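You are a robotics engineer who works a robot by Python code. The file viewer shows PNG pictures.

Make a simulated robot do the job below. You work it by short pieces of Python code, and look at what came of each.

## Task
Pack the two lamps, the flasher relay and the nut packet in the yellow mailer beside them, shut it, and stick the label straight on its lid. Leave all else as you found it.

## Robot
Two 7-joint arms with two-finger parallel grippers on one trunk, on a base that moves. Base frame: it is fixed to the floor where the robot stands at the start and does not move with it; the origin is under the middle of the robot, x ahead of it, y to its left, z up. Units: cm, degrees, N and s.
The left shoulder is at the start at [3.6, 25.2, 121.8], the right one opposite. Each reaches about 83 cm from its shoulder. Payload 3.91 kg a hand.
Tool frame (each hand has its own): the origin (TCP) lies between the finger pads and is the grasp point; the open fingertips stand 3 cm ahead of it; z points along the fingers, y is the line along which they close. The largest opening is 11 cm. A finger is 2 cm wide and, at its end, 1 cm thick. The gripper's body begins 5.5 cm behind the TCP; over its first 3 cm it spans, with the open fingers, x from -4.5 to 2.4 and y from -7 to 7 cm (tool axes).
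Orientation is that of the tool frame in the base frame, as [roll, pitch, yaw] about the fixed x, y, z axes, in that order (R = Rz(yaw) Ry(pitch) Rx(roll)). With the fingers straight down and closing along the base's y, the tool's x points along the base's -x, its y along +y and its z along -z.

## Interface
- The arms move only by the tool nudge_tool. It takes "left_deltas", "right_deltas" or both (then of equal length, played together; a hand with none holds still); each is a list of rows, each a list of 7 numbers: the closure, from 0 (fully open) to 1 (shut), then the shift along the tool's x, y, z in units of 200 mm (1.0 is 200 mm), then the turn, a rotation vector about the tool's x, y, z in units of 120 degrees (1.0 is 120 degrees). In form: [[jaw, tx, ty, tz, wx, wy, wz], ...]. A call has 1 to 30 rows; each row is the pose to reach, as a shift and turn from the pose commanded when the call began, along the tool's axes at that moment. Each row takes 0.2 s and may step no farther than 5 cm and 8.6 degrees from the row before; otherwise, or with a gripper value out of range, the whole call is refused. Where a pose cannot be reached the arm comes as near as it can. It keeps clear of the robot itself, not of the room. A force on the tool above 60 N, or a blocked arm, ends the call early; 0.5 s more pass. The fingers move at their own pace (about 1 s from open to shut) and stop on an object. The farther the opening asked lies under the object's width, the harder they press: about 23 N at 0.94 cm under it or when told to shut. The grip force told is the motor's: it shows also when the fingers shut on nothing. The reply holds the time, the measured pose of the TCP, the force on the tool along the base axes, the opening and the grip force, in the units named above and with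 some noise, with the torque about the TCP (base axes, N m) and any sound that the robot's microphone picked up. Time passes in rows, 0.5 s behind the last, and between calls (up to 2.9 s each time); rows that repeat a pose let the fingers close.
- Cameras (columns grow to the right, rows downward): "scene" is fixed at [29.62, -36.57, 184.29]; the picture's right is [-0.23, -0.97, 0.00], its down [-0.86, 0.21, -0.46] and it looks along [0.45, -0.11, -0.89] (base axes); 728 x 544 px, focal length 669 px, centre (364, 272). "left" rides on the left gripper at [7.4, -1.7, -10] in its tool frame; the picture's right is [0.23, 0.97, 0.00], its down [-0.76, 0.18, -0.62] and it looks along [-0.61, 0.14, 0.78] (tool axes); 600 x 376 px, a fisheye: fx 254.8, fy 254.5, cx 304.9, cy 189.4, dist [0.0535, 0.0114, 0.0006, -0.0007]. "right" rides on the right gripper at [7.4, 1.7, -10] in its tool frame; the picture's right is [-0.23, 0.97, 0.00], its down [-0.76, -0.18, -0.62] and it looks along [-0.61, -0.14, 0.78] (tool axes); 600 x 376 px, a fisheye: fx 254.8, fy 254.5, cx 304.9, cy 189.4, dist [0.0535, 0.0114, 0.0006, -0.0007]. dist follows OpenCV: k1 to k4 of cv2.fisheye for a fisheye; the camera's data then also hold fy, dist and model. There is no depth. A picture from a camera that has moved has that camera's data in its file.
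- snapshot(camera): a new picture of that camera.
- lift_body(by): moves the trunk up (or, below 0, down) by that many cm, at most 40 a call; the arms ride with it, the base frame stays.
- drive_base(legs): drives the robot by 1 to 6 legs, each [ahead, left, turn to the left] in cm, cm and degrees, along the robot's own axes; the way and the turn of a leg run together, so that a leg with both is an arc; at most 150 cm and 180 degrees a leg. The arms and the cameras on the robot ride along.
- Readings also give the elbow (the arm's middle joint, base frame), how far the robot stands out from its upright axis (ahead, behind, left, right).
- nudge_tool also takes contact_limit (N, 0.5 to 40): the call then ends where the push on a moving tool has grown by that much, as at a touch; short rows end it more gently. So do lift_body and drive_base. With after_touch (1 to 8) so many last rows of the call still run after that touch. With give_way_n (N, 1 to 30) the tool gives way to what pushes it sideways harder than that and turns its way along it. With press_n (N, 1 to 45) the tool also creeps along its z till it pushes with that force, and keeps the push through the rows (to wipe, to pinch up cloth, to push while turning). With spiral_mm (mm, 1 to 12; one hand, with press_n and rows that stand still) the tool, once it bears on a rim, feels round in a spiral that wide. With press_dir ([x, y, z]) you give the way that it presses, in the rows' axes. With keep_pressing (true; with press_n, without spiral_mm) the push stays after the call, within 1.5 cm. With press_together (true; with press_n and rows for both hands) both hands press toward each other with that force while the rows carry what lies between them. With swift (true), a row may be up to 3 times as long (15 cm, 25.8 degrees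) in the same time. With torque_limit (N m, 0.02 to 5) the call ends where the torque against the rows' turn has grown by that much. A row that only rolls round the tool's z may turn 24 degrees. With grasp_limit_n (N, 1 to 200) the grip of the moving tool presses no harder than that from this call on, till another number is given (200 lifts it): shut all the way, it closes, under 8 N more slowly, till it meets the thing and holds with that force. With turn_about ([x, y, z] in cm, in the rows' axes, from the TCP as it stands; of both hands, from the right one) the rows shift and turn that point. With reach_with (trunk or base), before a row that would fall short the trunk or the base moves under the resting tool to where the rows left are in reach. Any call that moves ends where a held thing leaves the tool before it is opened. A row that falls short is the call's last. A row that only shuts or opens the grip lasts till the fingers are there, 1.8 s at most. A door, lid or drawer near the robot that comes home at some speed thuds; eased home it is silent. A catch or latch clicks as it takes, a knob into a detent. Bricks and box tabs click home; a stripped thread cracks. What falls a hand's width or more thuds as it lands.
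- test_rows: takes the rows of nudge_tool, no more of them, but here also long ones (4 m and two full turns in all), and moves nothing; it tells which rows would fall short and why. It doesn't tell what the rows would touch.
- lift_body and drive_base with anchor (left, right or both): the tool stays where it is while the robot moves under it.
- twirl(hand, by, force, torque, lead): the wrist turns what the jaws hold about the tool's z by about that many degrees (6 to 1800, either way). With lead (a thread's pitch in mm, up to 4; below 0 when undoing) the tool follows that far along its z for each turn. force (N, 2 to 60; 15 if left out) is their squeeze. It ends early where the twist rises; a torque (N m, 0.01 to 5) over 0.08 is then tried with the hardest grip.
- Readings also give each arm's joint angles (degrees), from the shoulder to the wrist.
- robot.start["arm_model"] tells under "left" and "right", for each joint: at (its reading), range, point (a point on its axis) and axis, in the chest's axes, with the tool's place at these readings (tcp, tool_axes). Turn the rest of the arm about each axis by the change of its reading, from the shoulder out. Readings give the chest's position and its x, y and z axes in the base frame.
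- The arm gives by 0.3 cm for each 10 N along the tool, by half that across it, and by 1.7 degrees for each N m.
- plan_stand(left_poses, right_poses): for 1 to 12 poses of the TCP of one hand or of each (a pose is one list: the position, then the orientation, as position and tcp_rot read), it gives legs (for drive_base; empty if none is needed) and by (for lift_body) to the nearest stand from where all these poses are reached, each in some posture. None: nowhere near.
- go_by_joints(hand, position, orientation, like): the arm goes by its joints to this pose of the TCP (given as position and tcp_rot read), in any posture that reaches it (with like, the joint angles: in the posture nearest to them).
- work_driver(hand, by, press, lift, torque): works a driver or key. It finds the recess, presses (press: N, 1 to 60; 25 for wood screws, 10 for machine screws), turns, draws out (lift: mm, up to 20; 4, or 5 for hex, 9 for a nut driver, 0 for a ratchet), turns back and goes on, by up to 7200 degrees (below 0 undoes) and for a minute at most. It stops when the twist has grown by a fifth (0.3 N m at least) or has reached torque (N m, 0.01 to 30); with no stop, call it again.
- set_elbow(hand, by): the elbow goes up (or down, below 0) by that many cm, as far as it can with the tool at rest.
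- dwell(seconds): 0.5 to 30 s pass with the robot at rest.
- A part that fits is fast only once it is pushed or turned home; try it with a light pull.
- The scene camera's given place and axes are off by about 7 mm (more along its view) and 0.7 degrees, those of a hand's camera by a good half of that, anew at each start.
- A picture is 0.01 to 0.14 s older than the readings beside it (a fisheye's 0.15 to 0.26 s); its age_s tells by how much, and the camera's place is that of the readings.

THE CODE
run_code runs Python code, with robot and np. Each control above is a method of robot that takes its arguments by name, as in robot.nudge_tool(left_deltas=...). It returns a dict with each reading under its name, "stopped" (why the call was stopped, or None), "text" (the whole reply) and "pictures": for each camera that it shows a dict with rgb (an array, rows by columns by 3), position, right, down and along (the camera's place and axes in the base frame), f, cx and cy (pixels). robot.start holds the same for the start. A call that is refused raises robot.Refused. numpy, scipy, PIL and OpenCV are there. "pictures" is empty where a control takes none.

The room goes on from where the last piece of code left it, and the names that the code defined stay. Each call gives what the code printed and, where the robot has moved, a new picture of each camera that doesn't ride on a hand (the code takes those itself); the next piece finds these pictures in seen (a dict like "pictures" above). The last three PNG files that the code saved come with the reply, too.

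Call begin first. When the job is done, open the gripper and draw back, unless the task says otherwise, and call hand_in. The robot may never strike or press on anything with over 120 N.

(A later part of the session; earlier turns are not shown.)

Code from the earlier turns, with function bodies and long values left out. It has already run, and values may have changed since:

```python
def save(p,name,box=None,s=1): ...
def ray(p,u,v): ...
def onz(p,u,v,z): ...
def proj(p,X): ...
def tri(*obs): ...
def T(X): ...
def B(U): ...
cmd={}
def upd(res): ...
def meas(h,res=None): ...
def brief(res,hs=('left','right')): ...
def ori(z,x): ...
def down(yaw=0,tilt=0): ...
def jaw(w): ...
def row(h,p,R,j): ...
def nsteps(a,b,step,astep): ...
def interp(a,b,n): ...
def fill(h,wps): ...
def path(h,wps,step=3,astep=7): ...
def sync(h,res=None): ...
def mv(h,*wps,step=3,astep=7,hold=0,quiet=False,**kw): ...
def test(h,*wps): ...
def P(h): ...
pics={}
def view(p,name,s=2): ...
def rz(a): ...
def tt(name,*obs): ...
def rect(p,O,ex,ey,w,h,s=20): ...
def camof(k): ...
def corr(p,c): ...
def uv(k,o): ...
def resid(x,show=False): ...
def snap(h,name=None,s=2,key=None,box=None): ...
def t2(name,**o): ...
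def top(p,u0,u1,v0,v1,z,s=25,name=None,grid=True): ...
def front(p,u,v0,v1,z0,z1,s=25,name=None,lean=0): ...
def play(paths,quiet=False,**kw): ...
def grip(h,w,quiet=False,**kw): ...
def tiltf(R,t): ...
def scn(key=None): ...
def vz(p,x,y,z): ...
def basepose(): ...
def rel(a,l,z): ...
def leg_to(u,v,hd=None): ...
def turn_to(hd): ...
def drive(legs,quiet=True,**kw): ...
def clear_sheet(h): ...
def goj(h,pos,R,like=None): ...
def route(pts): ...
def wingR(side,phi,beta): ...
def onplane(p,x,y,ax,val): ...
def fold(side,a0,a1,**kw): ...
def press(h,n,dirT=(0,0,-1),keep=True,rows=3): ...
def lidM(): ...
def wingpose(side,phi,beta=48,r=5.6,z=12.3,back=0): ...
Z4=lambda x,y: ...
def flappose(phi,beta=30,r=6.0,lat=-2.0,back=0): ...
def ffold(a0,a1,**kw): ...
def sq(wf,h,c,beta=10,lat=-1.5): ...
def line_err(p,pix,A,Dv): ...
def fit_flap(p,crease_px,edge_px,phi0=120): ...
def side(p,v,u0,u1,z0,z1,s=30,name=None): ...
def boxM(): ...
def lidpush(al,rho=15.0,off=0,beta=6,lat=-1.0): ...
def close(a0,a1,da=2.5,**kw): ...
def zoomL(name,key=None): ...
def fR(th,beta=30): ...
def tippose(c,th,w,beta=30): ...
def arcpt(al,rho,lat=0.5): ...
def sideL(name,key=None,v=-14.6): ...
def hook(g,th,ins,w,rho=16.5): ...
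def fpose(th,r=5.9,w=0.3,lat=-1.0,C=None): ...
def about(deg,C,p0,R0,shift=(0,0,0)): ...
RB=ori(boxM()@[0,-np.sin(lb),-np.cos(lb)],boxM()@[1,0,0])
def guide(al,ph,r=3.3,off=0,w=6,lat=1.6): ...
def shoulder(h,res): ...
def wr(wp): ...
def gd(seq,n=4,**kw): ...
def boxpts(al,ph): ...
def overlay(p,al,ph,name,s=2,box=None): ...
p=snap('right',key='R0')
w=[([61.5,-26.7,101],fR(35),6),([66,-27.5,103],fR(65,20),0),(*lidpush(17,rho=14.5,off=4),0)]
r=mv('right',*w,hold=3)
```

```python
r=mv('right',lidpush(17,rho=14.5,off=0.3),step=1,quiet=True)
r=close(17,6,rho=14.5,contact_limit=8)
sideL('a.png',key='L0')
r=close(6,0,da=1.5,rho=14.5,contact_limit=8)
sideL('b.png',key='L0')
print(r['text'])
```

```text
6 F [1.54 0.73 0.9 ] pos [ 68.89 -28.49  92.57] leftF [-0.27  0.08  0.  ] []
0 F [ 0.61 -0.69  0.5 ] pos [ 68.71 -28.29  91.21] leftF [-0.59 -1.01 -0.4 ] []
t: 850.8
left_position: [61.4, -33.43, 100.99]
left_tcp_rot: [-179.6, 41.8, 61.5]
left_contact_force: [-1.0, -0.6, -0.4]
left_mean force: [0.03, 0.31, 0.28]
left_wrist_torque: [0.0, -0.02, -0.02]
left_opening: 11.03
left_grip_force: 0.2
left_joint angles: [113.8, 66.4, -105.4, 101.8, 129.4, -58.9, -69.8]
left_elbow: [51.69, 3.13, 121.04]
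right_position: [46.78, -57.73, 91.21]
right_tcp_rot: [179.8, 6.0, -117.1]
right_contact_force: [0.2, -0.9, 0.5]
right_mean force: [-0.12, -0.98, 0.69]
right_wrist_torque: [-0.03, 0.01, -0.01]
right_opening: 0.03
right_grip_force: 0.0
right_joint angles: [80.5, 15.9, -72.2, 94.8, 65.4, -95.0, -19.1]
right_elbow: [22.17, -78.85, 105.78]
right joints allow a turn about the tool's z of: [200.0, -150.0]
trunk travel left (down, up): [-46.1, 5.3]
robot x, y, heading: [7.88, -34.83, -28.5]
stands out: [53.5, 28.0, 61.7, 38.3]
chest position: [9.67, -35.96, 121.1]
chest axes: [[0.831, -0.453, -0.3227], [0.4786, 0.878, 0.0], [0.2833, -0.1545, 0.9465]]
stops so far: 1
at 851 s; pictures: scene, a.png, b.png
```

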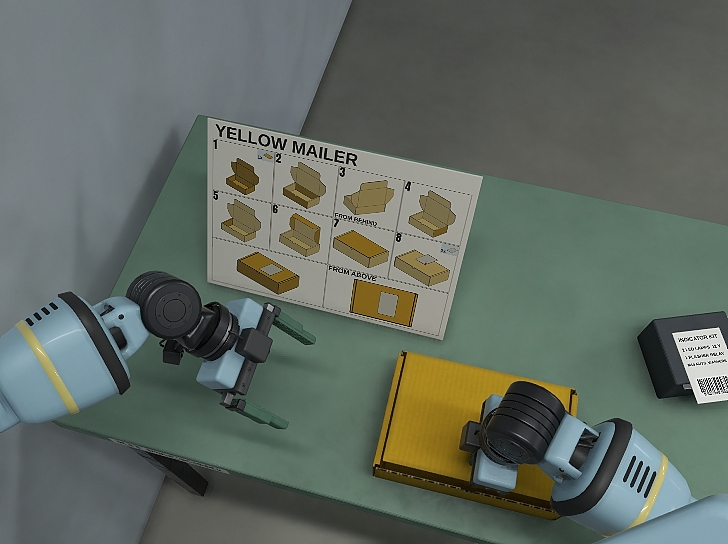

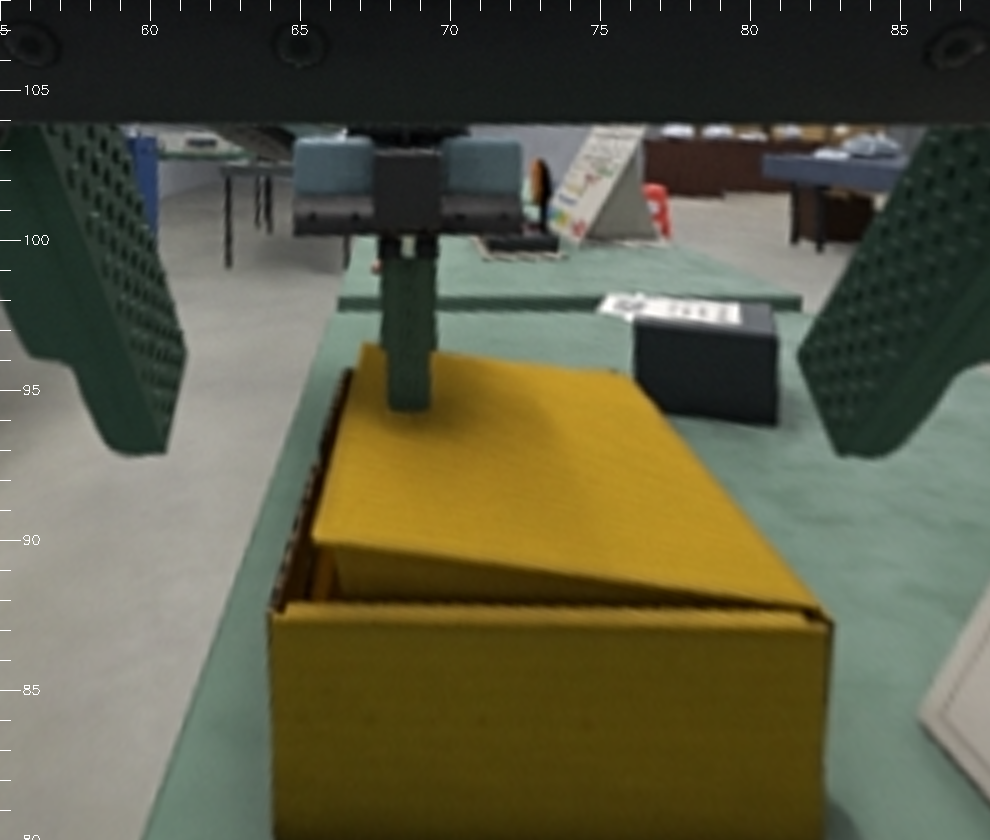

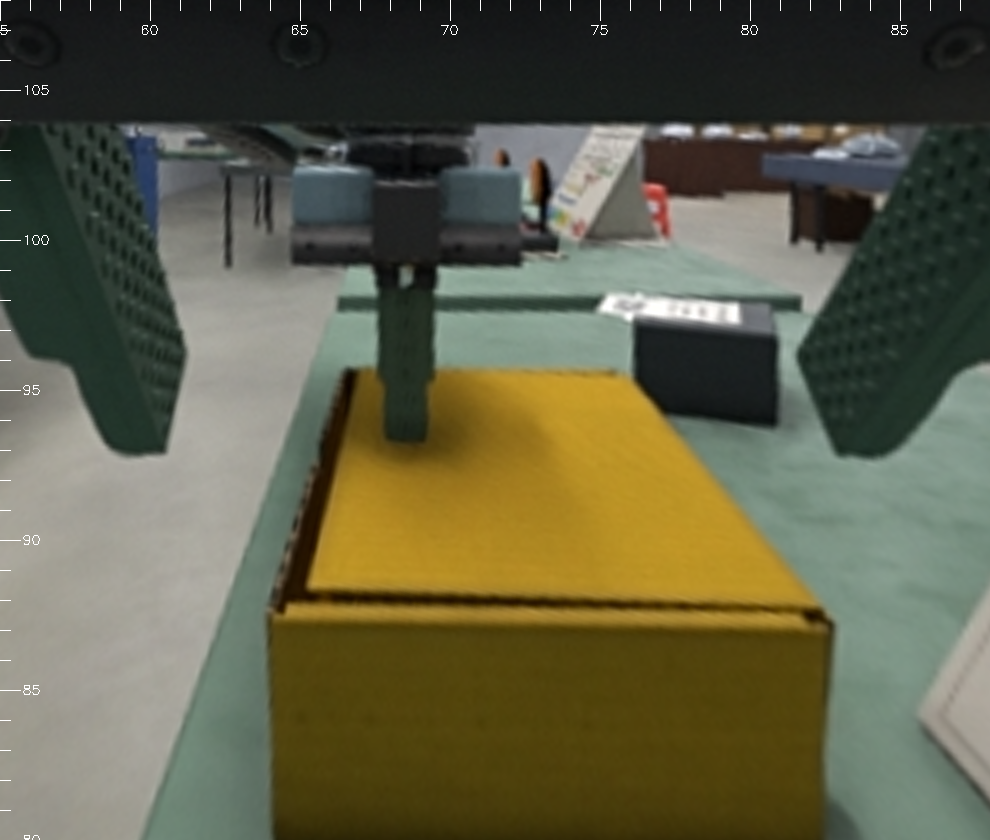

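```python
Rp=cmd['right'][1]; pp=P('right')
r=mv('right',([68.7,-28.3,90.45],Rp),step=0.2,hold=3,contact_limit=8); print(r['text'].split('right_mean force')[1][:30], [l for l in r['text'].split('\n') if 'sound' in l or 'click' in l])
sideL('a.png',key='L0')
r=mv('right',([68.7,-28.3,91.5],Rp),step=0.2,quiet=True)
r=mv('right',([68.7,-28.3,96],Rp),step=1.5,hold=3)
robot.dwell(seconds=3)
sideL('b.png',key='L0')
```

```text
right T [ 68.81 -28.44  90.39] rotT [179.9   6.1 -88.6] F [-1.34 -0.05  3.  ] open 0.03 grip 0.1 elbT [ 56.87 -58.66 105.49] J [79.9, 16.0, -72.5, 94.5, 64.8, -94.2, -19.5]
  > right joints allow a turn about the tool's z of: [210.0, -150.0]
  > stops so far: 1
: [-0.33, 0.59, 2.5]
right_wri []
right T [ 68.63 -28.3   95.97] rotT [179.8   6.2 -88.6] F [-0.76 -0.07 -0.1 ] open 0.03 grip 0.1 elbT [ 58.01 -57.92 107.62] J [84.0, 15.4, -69.0, 97.0, 69.2, -99.8, -17.0]
  > right joints allow a turn about the tool's z of: [190.0, -160.0]
  > stops so far: 1
at 858 s; pictures: scene, a.png, b.png
```

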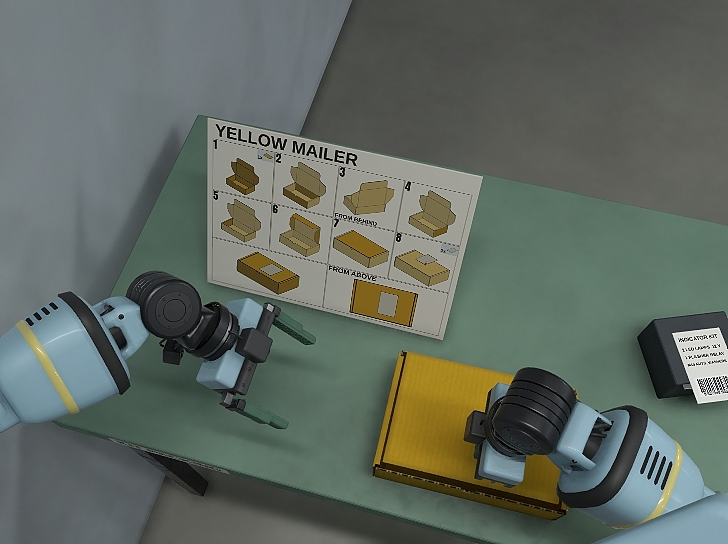

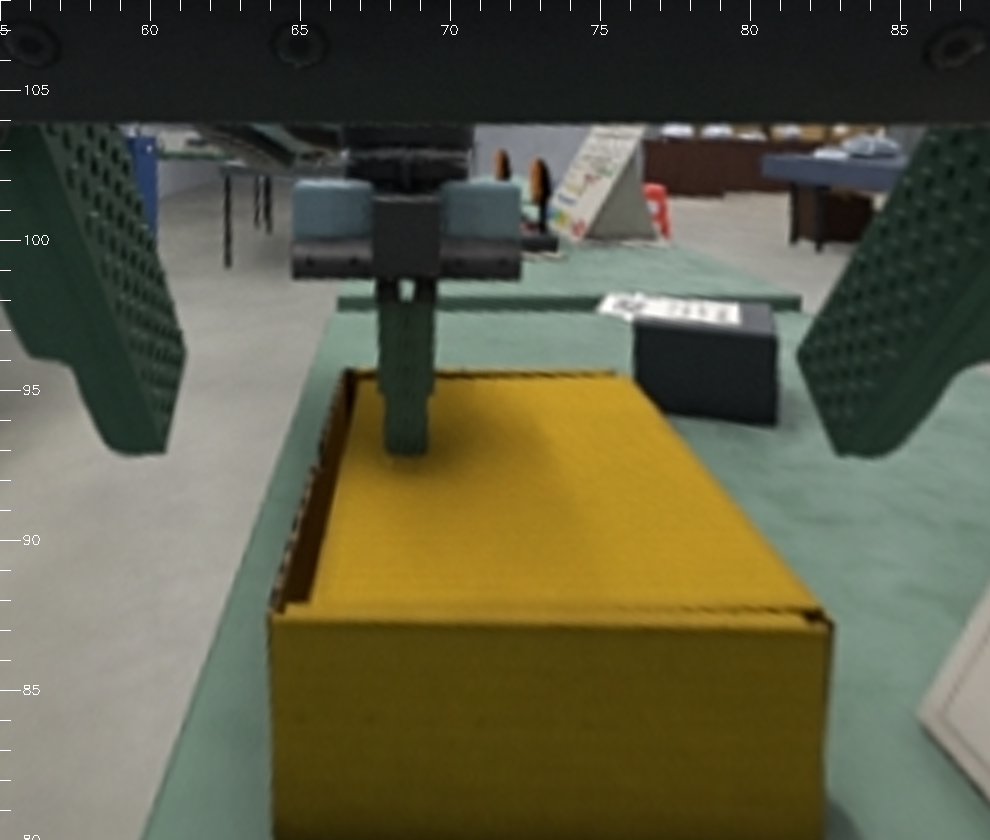

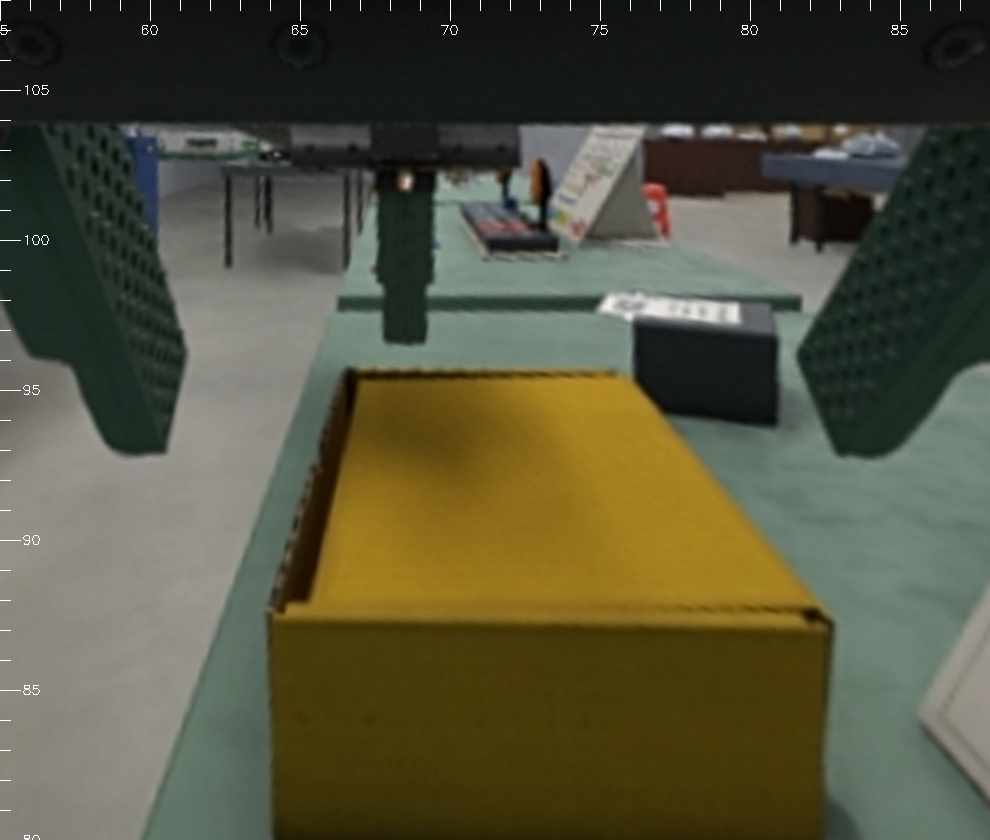

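```python
r=mv('right',([62.3,-24.2,96],Rp),([62.3,-24.2,89.3],Rp),step=2,quiet=True); print(r['bad'],P('right'))
r=mv('right',([63.2,-24.2,89.3],Rp),step=0.3,hold=2,contact_limit=1.5)
r=mv('left',([72,-2,106],down(-90,42),0),([80,-12,106],RB,0),([84.7,-22,98],RB),([84.7,-23.6,88.8],RB),step=2.5,quiet=True); print(r['bad'],P('left'))
r=mv('left',([83.7,-23.6,88.8],RB),step=0.4,hold=2,contact_limit=2.5)
p=scn('s0'); save(p,'a.png',box=(350,330,620,544),s=4)
p=snap('right',key='R0'); save(p,'c.png',s=2)
```

```text
False [ 62.39 -24.3   89.26]
right T [ 63.11 -23.98  89.26] rotT [179.9   6.  -88.6] F [ 0.22  0.23 -0.2 ] open 0.03 grip 0.0 elbT [ 57.32 -55.99 104.97] J [80.1, 11.9, -79.3, 99.9, 63.8, -92.4, -8.0]
  > right joints allow a turn about the tool's z of: [200.0, -170.0]
  > stops so far: 1
False [ 85.01 -23.74  89.07]
left T [ 83.67 -23.35  88.65] rotT [159.9  -0.2   1.4] F [-0.31 -0.06  0.5 ] open 0.0 grip 18.4 elbT [ 60.35   1.75 114.85] J [100.1, 10.9, -101.9, 54.8, 106.4, -60.1, -140.1]
  > left joints allow a turn about the tool's z of: [30.0, -330.0]
  > stops so far: 1
at 869 s; pictures: scene, a.png, c.png
```

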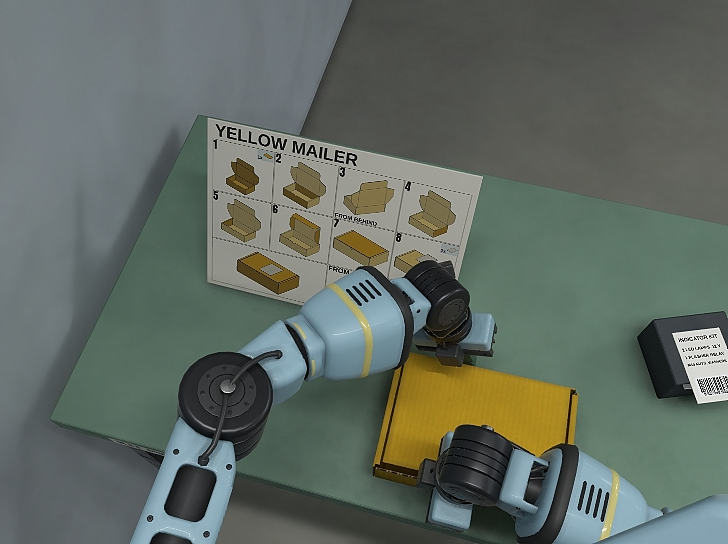

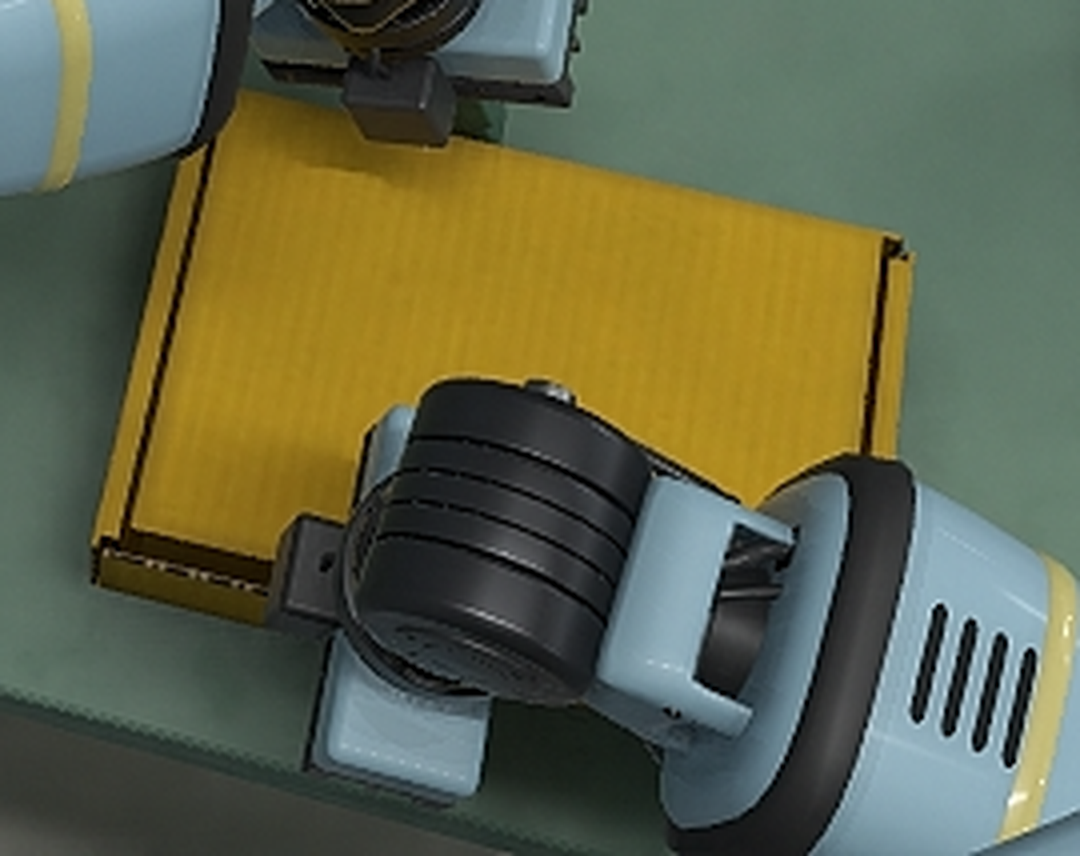

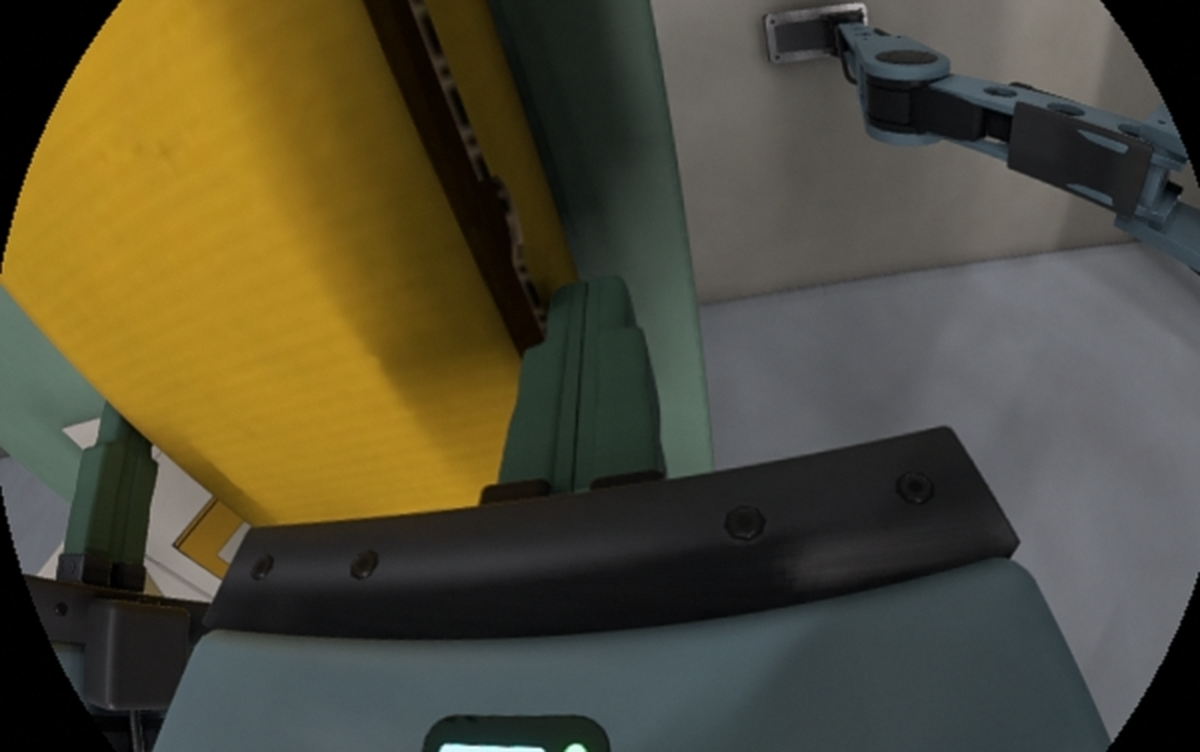

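```python
def mf(res,h): return T(res.get(h+'_mean force',res[h+'_contact_force']))
ul,ur=83.7,63.2
for i in range(5):
    ul-=0.2; ur+=0.1
    res=play({'left':[(B([ul,-23.6,88.8]),RB,cmd['left'][2])]*4,'right':[(B([ur,-24.2,89.3]),Rp,cmd['right'][2])]*4},quiet=True)
    d=upd(robot.dwell(seconds=0.6))
    print(round(ul,2),round(ur,2),P('left'),P('right'),mf(d,'left'),mf(d,'right'))
    if abs(mf(d,'left')[0])>5.5: break
p=scn('s0'); save(p,'a.png',box=(350,330,620,544),s=4)
p=snap('right',key='R1'); save(p,'c.png',s=2)
```

```text
83.5 63.3 [ 83.5 -23.6  88.8] [ 63.3 -24.2  89.3] [ 2.75  0.42 -1.51] [-3.09 -0.76  0.68]
83.3 63.4 [ 83.3 -23.6  88.8] [ 63.4 -24.2  89.3] [ 3.84  0.04 -1.53] [-3.68  0.46  0.51]
83.1 63.5 [ 83.1 -23.6  88.8] [ 63.5 -24.2  89.3] [ 5.15 -1.04 -1.28] [-5.07  0.87  0.93]
82.9 63.6 [ 82.9 -23.6  88.8] [ 63.6 -24.2  89.3] [ 5.28  0.02 -1.22] [-5.27  1.16  1.17]
82.7 63.7 [ 82.7 -23.6  88.8] [ 63.7 -24.2  89.3] [ 7.34  0.2  -1.5 ] [-6.53 -0.49  1.59]
at 876 s; pictures: scene, a.png, c.png
```

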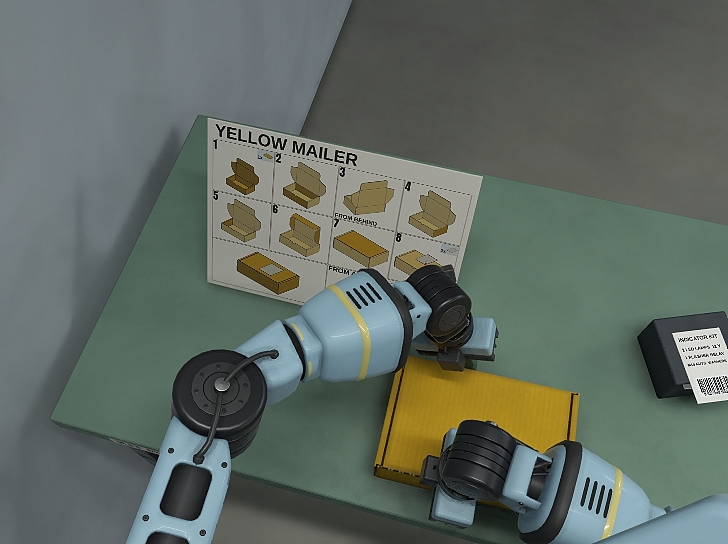

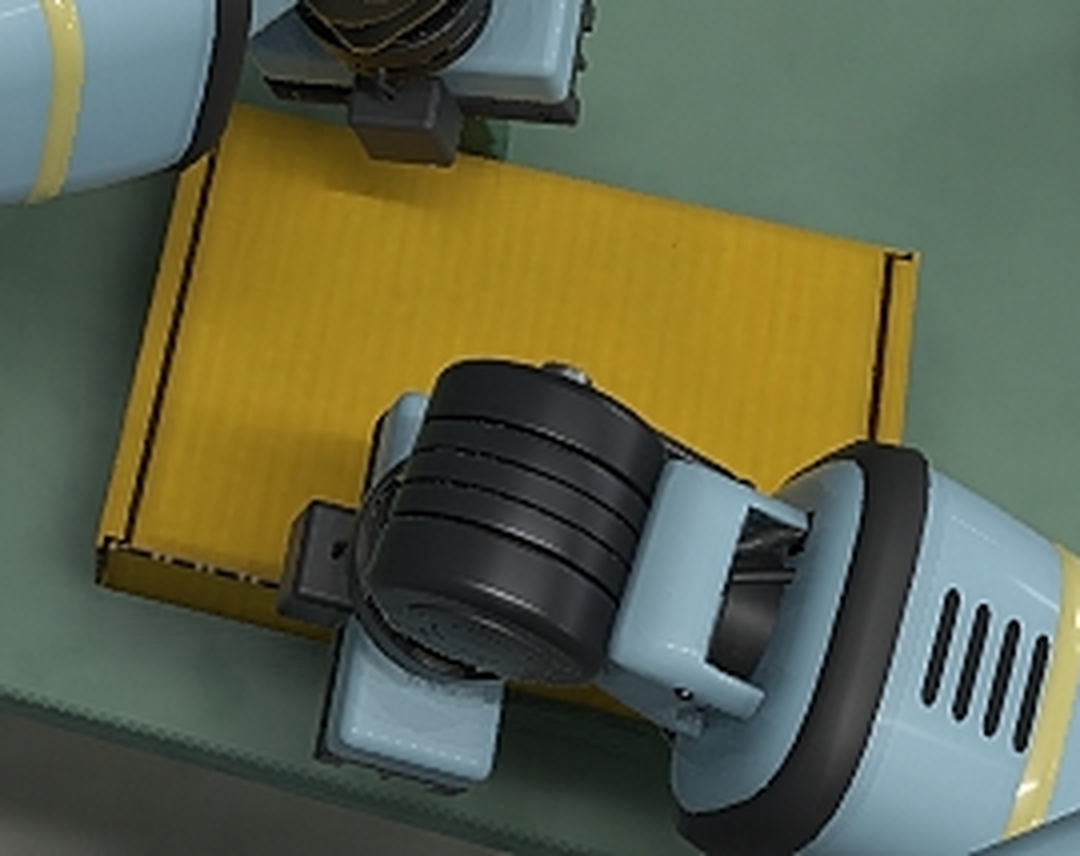

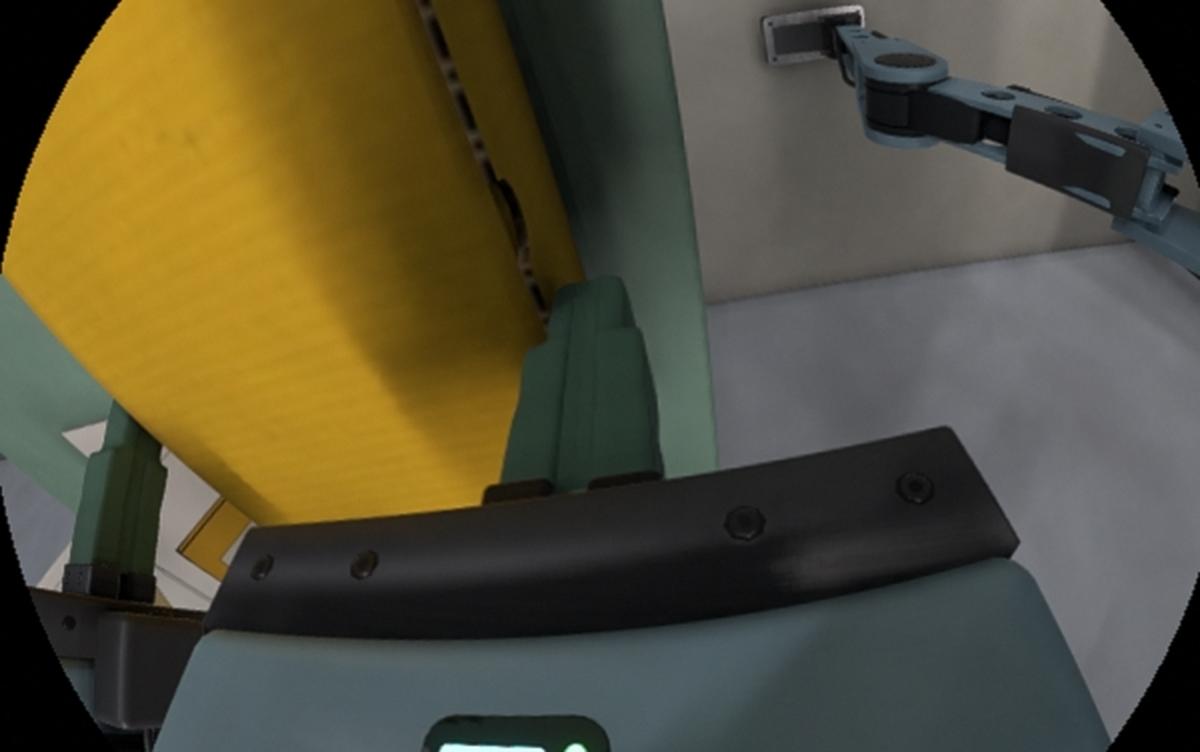

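```python
ts=np.linspace(0,1,8)[1:]
res=play({'left':[(B([82.7+1.9*t,-23.6,88.8]),RB,cmd['left'][2]) for t in ts],'right':[(B([63.7-1.3*t,-24.2,89.3]),Rp,cmd['right'][2]) for t in ts]},quiet=True)
r=mv('left',([84.7,-23.6,88.8],RB),([84.7,-22,98],RB),([80,-12,106],RB),step=2.5,quiet=True); print(r['bad'])
r=mv('right',([62.3,-24.2,97],Rp),([68,-40,105],Rp),step=2.5,quiet=True); print(r['bad'])
r=mv('left',([70,0,103],down(-90,42),11),([70,0,101],down(-90,42),11),hold=3)
sideL('b.png',key='L0')
p=scn('s0'); save(p,'a.png',box=(350,330,620,544),s=4)
```

```text
False
False
left T [ 70.07   0.08 101.18] rotT [-179.9   42.2   90. ] F [0.88 0.48 0.4 ] open 10.95 grip 0.0 elbT [ 43.9   27.73 120.84] J [114.0, 66.8, -104.5, 101.9, 129.6, -59.4, -69.8]
  > left joints allow a turn about the tool's z of: [100.0, -260.0]
  > stops so far: 1
at 887 s; pictures: scene, b.png, a.png
```

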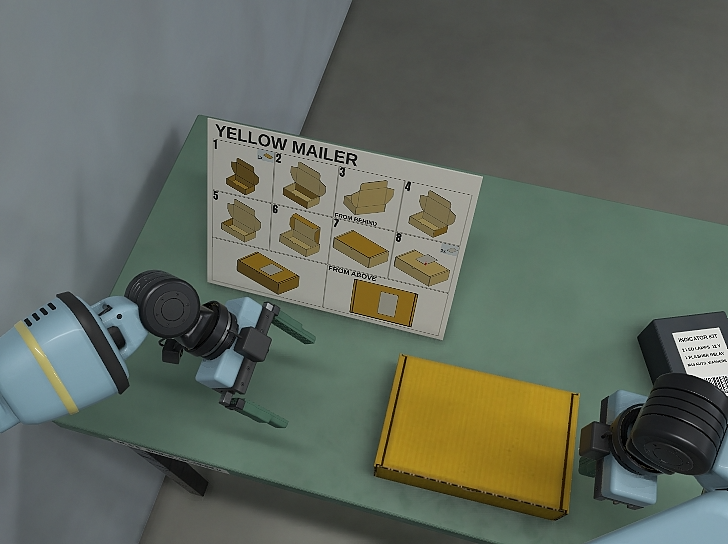

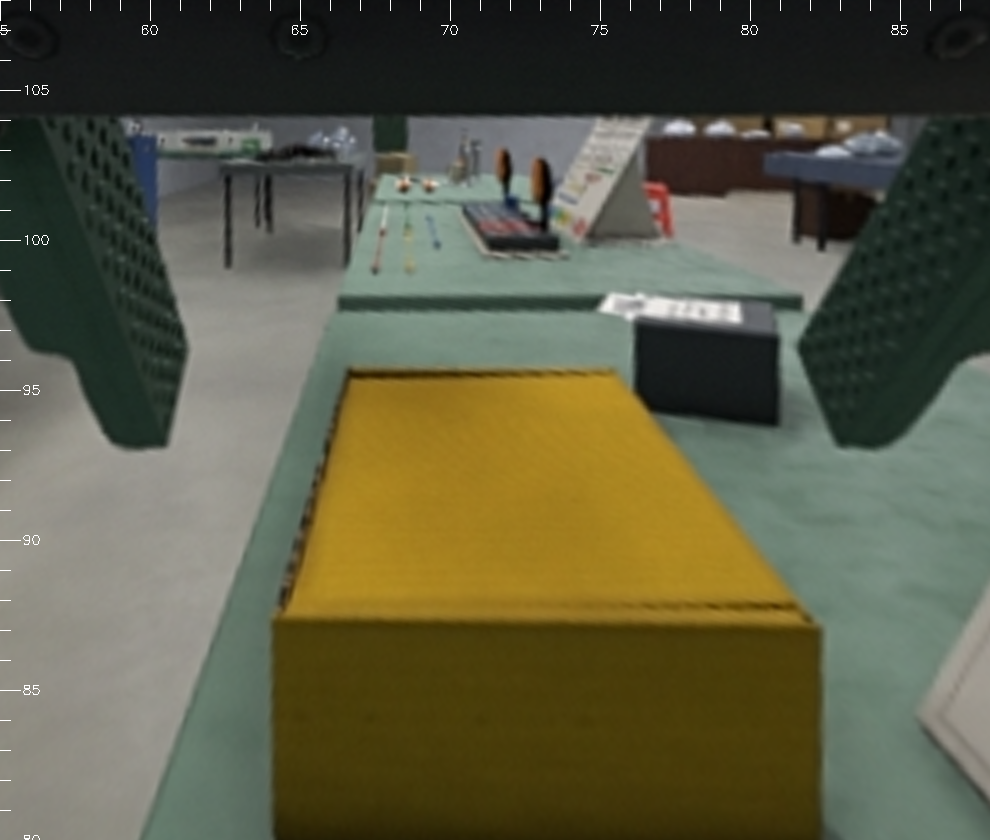

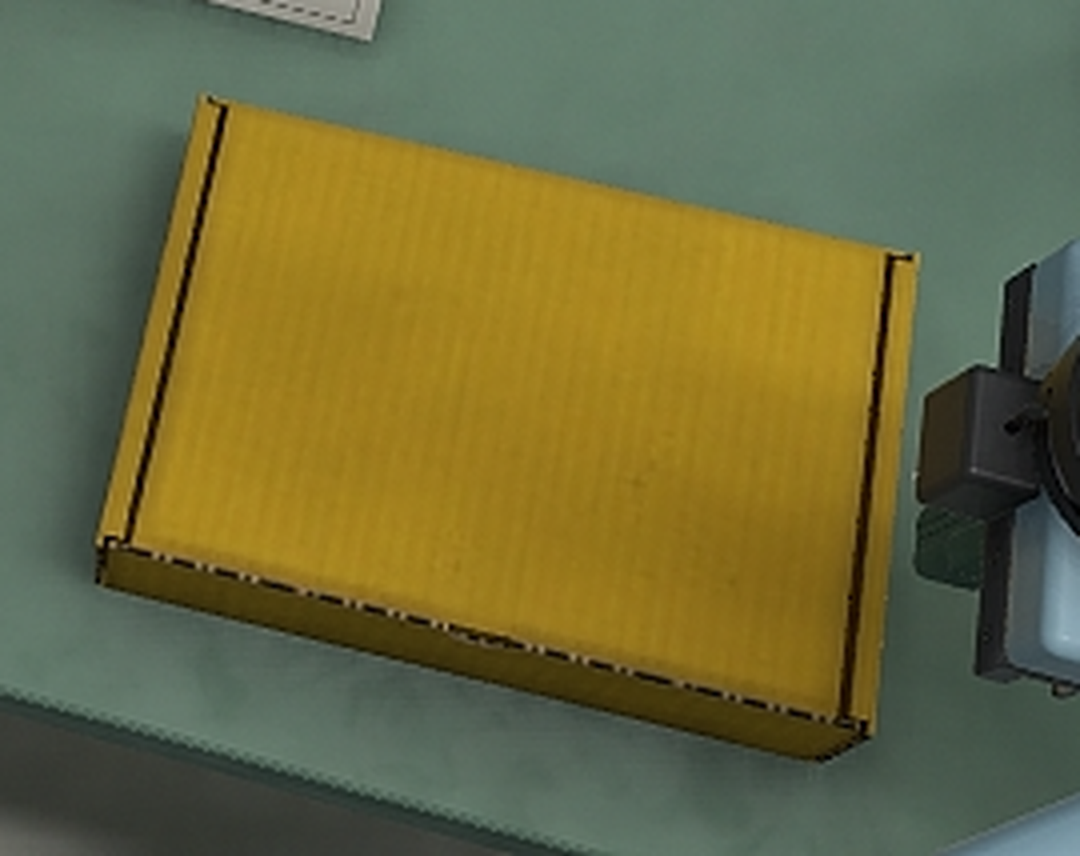

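```python
top(pics['s0'],60,86,-45,-9,87.8,s=30,name='a.png')
save(pics['s0'],'b.png',box=(200,220,470,345),s=5)
yl=22.7
w=[([72,-55,106],down(yl,25),4),([76,-66,100],down(yl,42),4)]
print(T(down(yl,42)[:,2]),T(down(yl,42)[:,0]))
test('right',*w)
```

```text
[ 0.62  0.26 -0.74] [-0.69 -0.29 -0.67]
every row is in reach
at 887 s; pictures: scene, a.png, b.png
```

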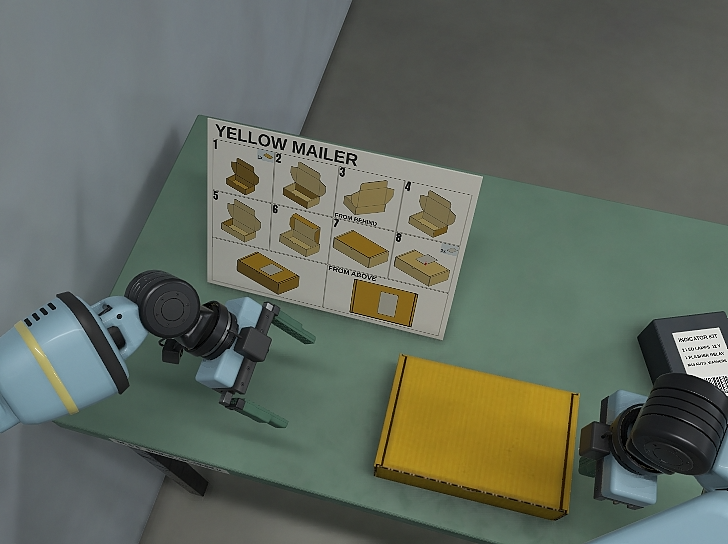

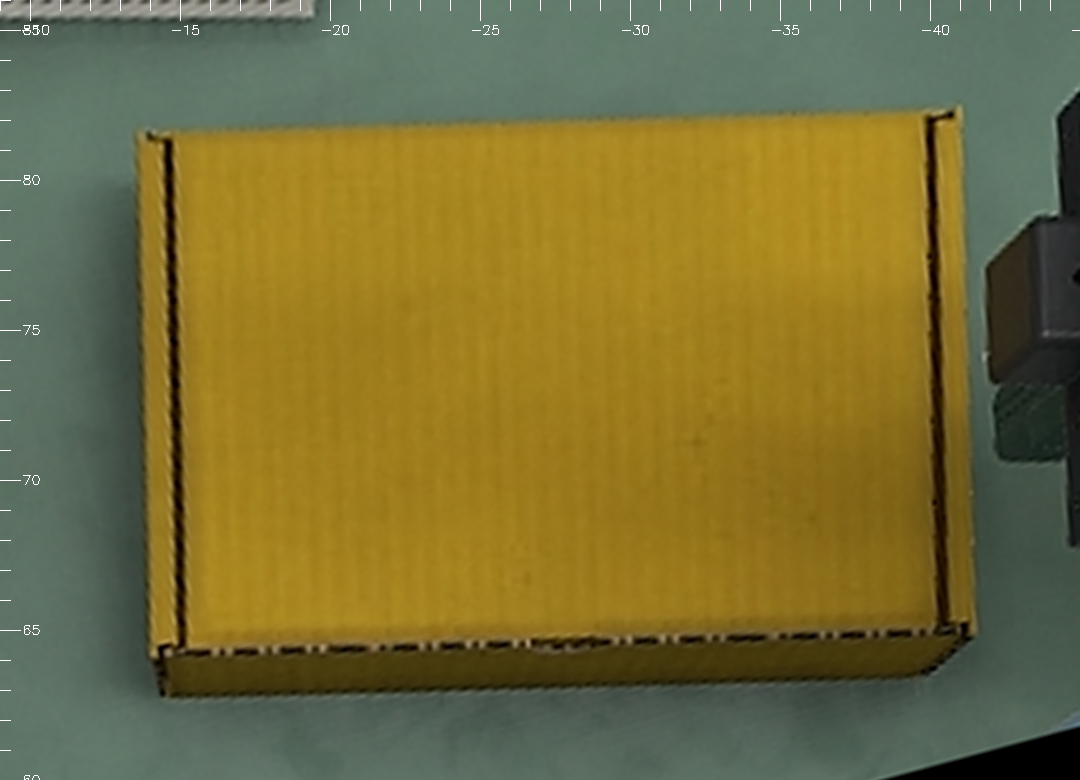

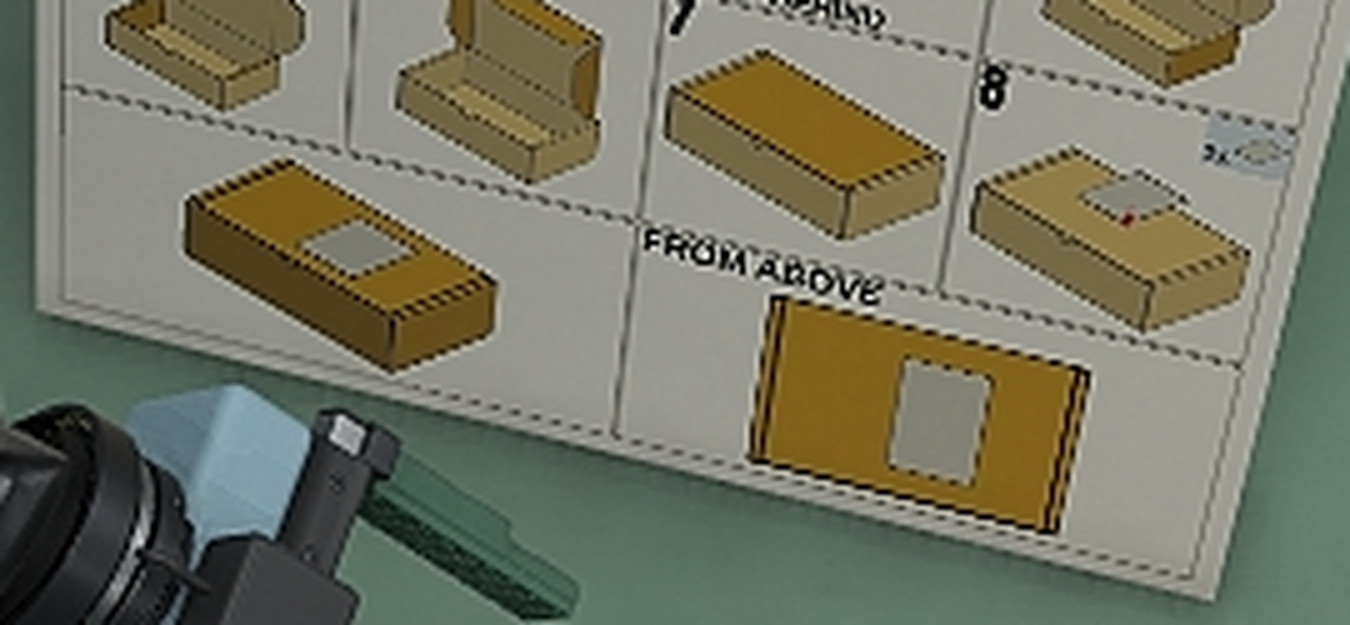

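```python
def LR(yaw,th=0):
    y=np.radians(yaw);t=np.radians(th)
    z=np.array([np.cos(y)*np.cos(t),np.sin(y)*np.cos(t),-np.sin(t)]); x=np.array([np.sin(y),-np.cos(y),0])
    return ori(z,x)
yl=22.7; el_=np.array([np.cos(np.radians(yl)),np.sin(np.radians(yl)),0]); er_=np.array([el_[1],-el_[0],0])
LF=np.array([86.78,-61.76,87.85])
w=[([72,-55,104],LR(yl,50),5),(LF-7*el_+[0,0,9],LR(yl,25),5)]
test('right',*w,(LF-8*el_+[0,0,1.5],LR(yl,0),5),(LF-1*el_,LR(yl,0),5))
r=mv('right',*w,hold=3)
p=snap('right',key='R1'); save(p,'a.png',s=2)
```

```text
every row is in reach
right T [ 80.36 -64.46  96.69] rotT [-115.3    0.2  -67.4] F [-0.29  0.53  1.2 ] open 5.02 grip 0.1 elbT [ 37.32 -82.99 112.91] J [66.9, 73.3, -67.2, 103.3, 44.8, -12.8, -57.6]
  > right joints allow a turn about the tool's z of: [330.0, -230.0]
  > stops so far: 1
at 890 s; pictures: scene, a.png
```

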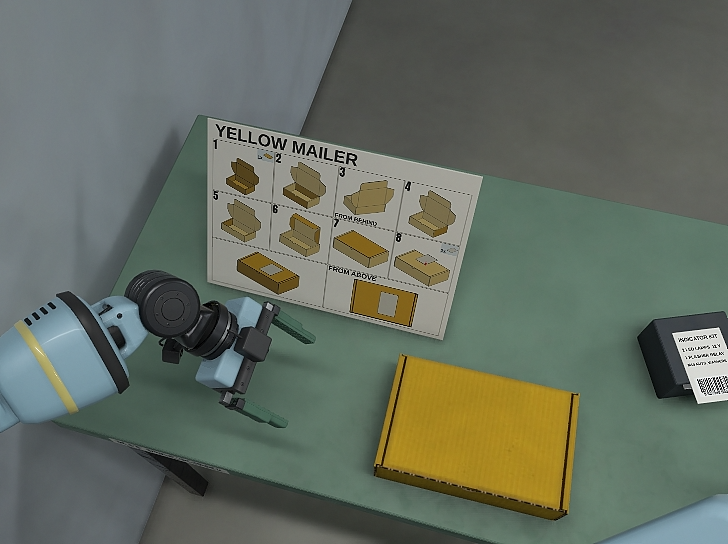

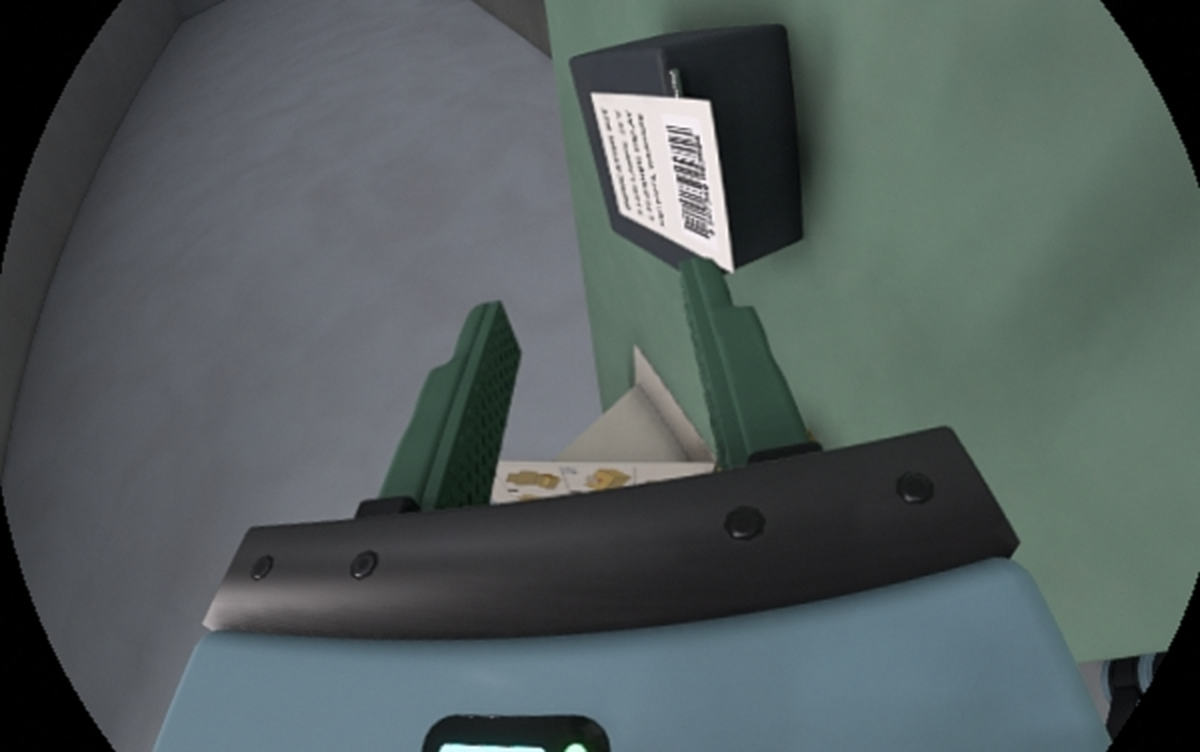

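```python
r=mv('right',(LF-5*el_+[0,0,5]-2*er_,LR(yl,25),7),hold=3,quiet=True)
p=snap('right',key='R2'); save(p,'a.png',s=4,box=(225,0,475,200))
r=mv('right',(LF-6*el_+[0,0,1.5],LR(yl,8),7),hold=3)
p=snap('right',key='R3'); save(p,'b.png',s=4,box=(200,0,450,200))
save(pics['R1'],'c.png',s=4,box=(225,0,475,200))
```

```text
right T [ 81.31 -63.93  89.46] rotT [-98.2  -0.1 -67.1] F [ 0.26 -1.11  0.2 ] open 7.03 grip 0.1 elbT [ 35.12 -78.16 101.2 ] J [33.7, 54.3, -33.8, 88.8, 14.9, 6.9, -50.8]
  > right joints allow a turn about the tool's z of: [270.0, -200.0]
  > stops so far: 1
at 893 s; pictures: scene, a.png, b.png, c.png
```

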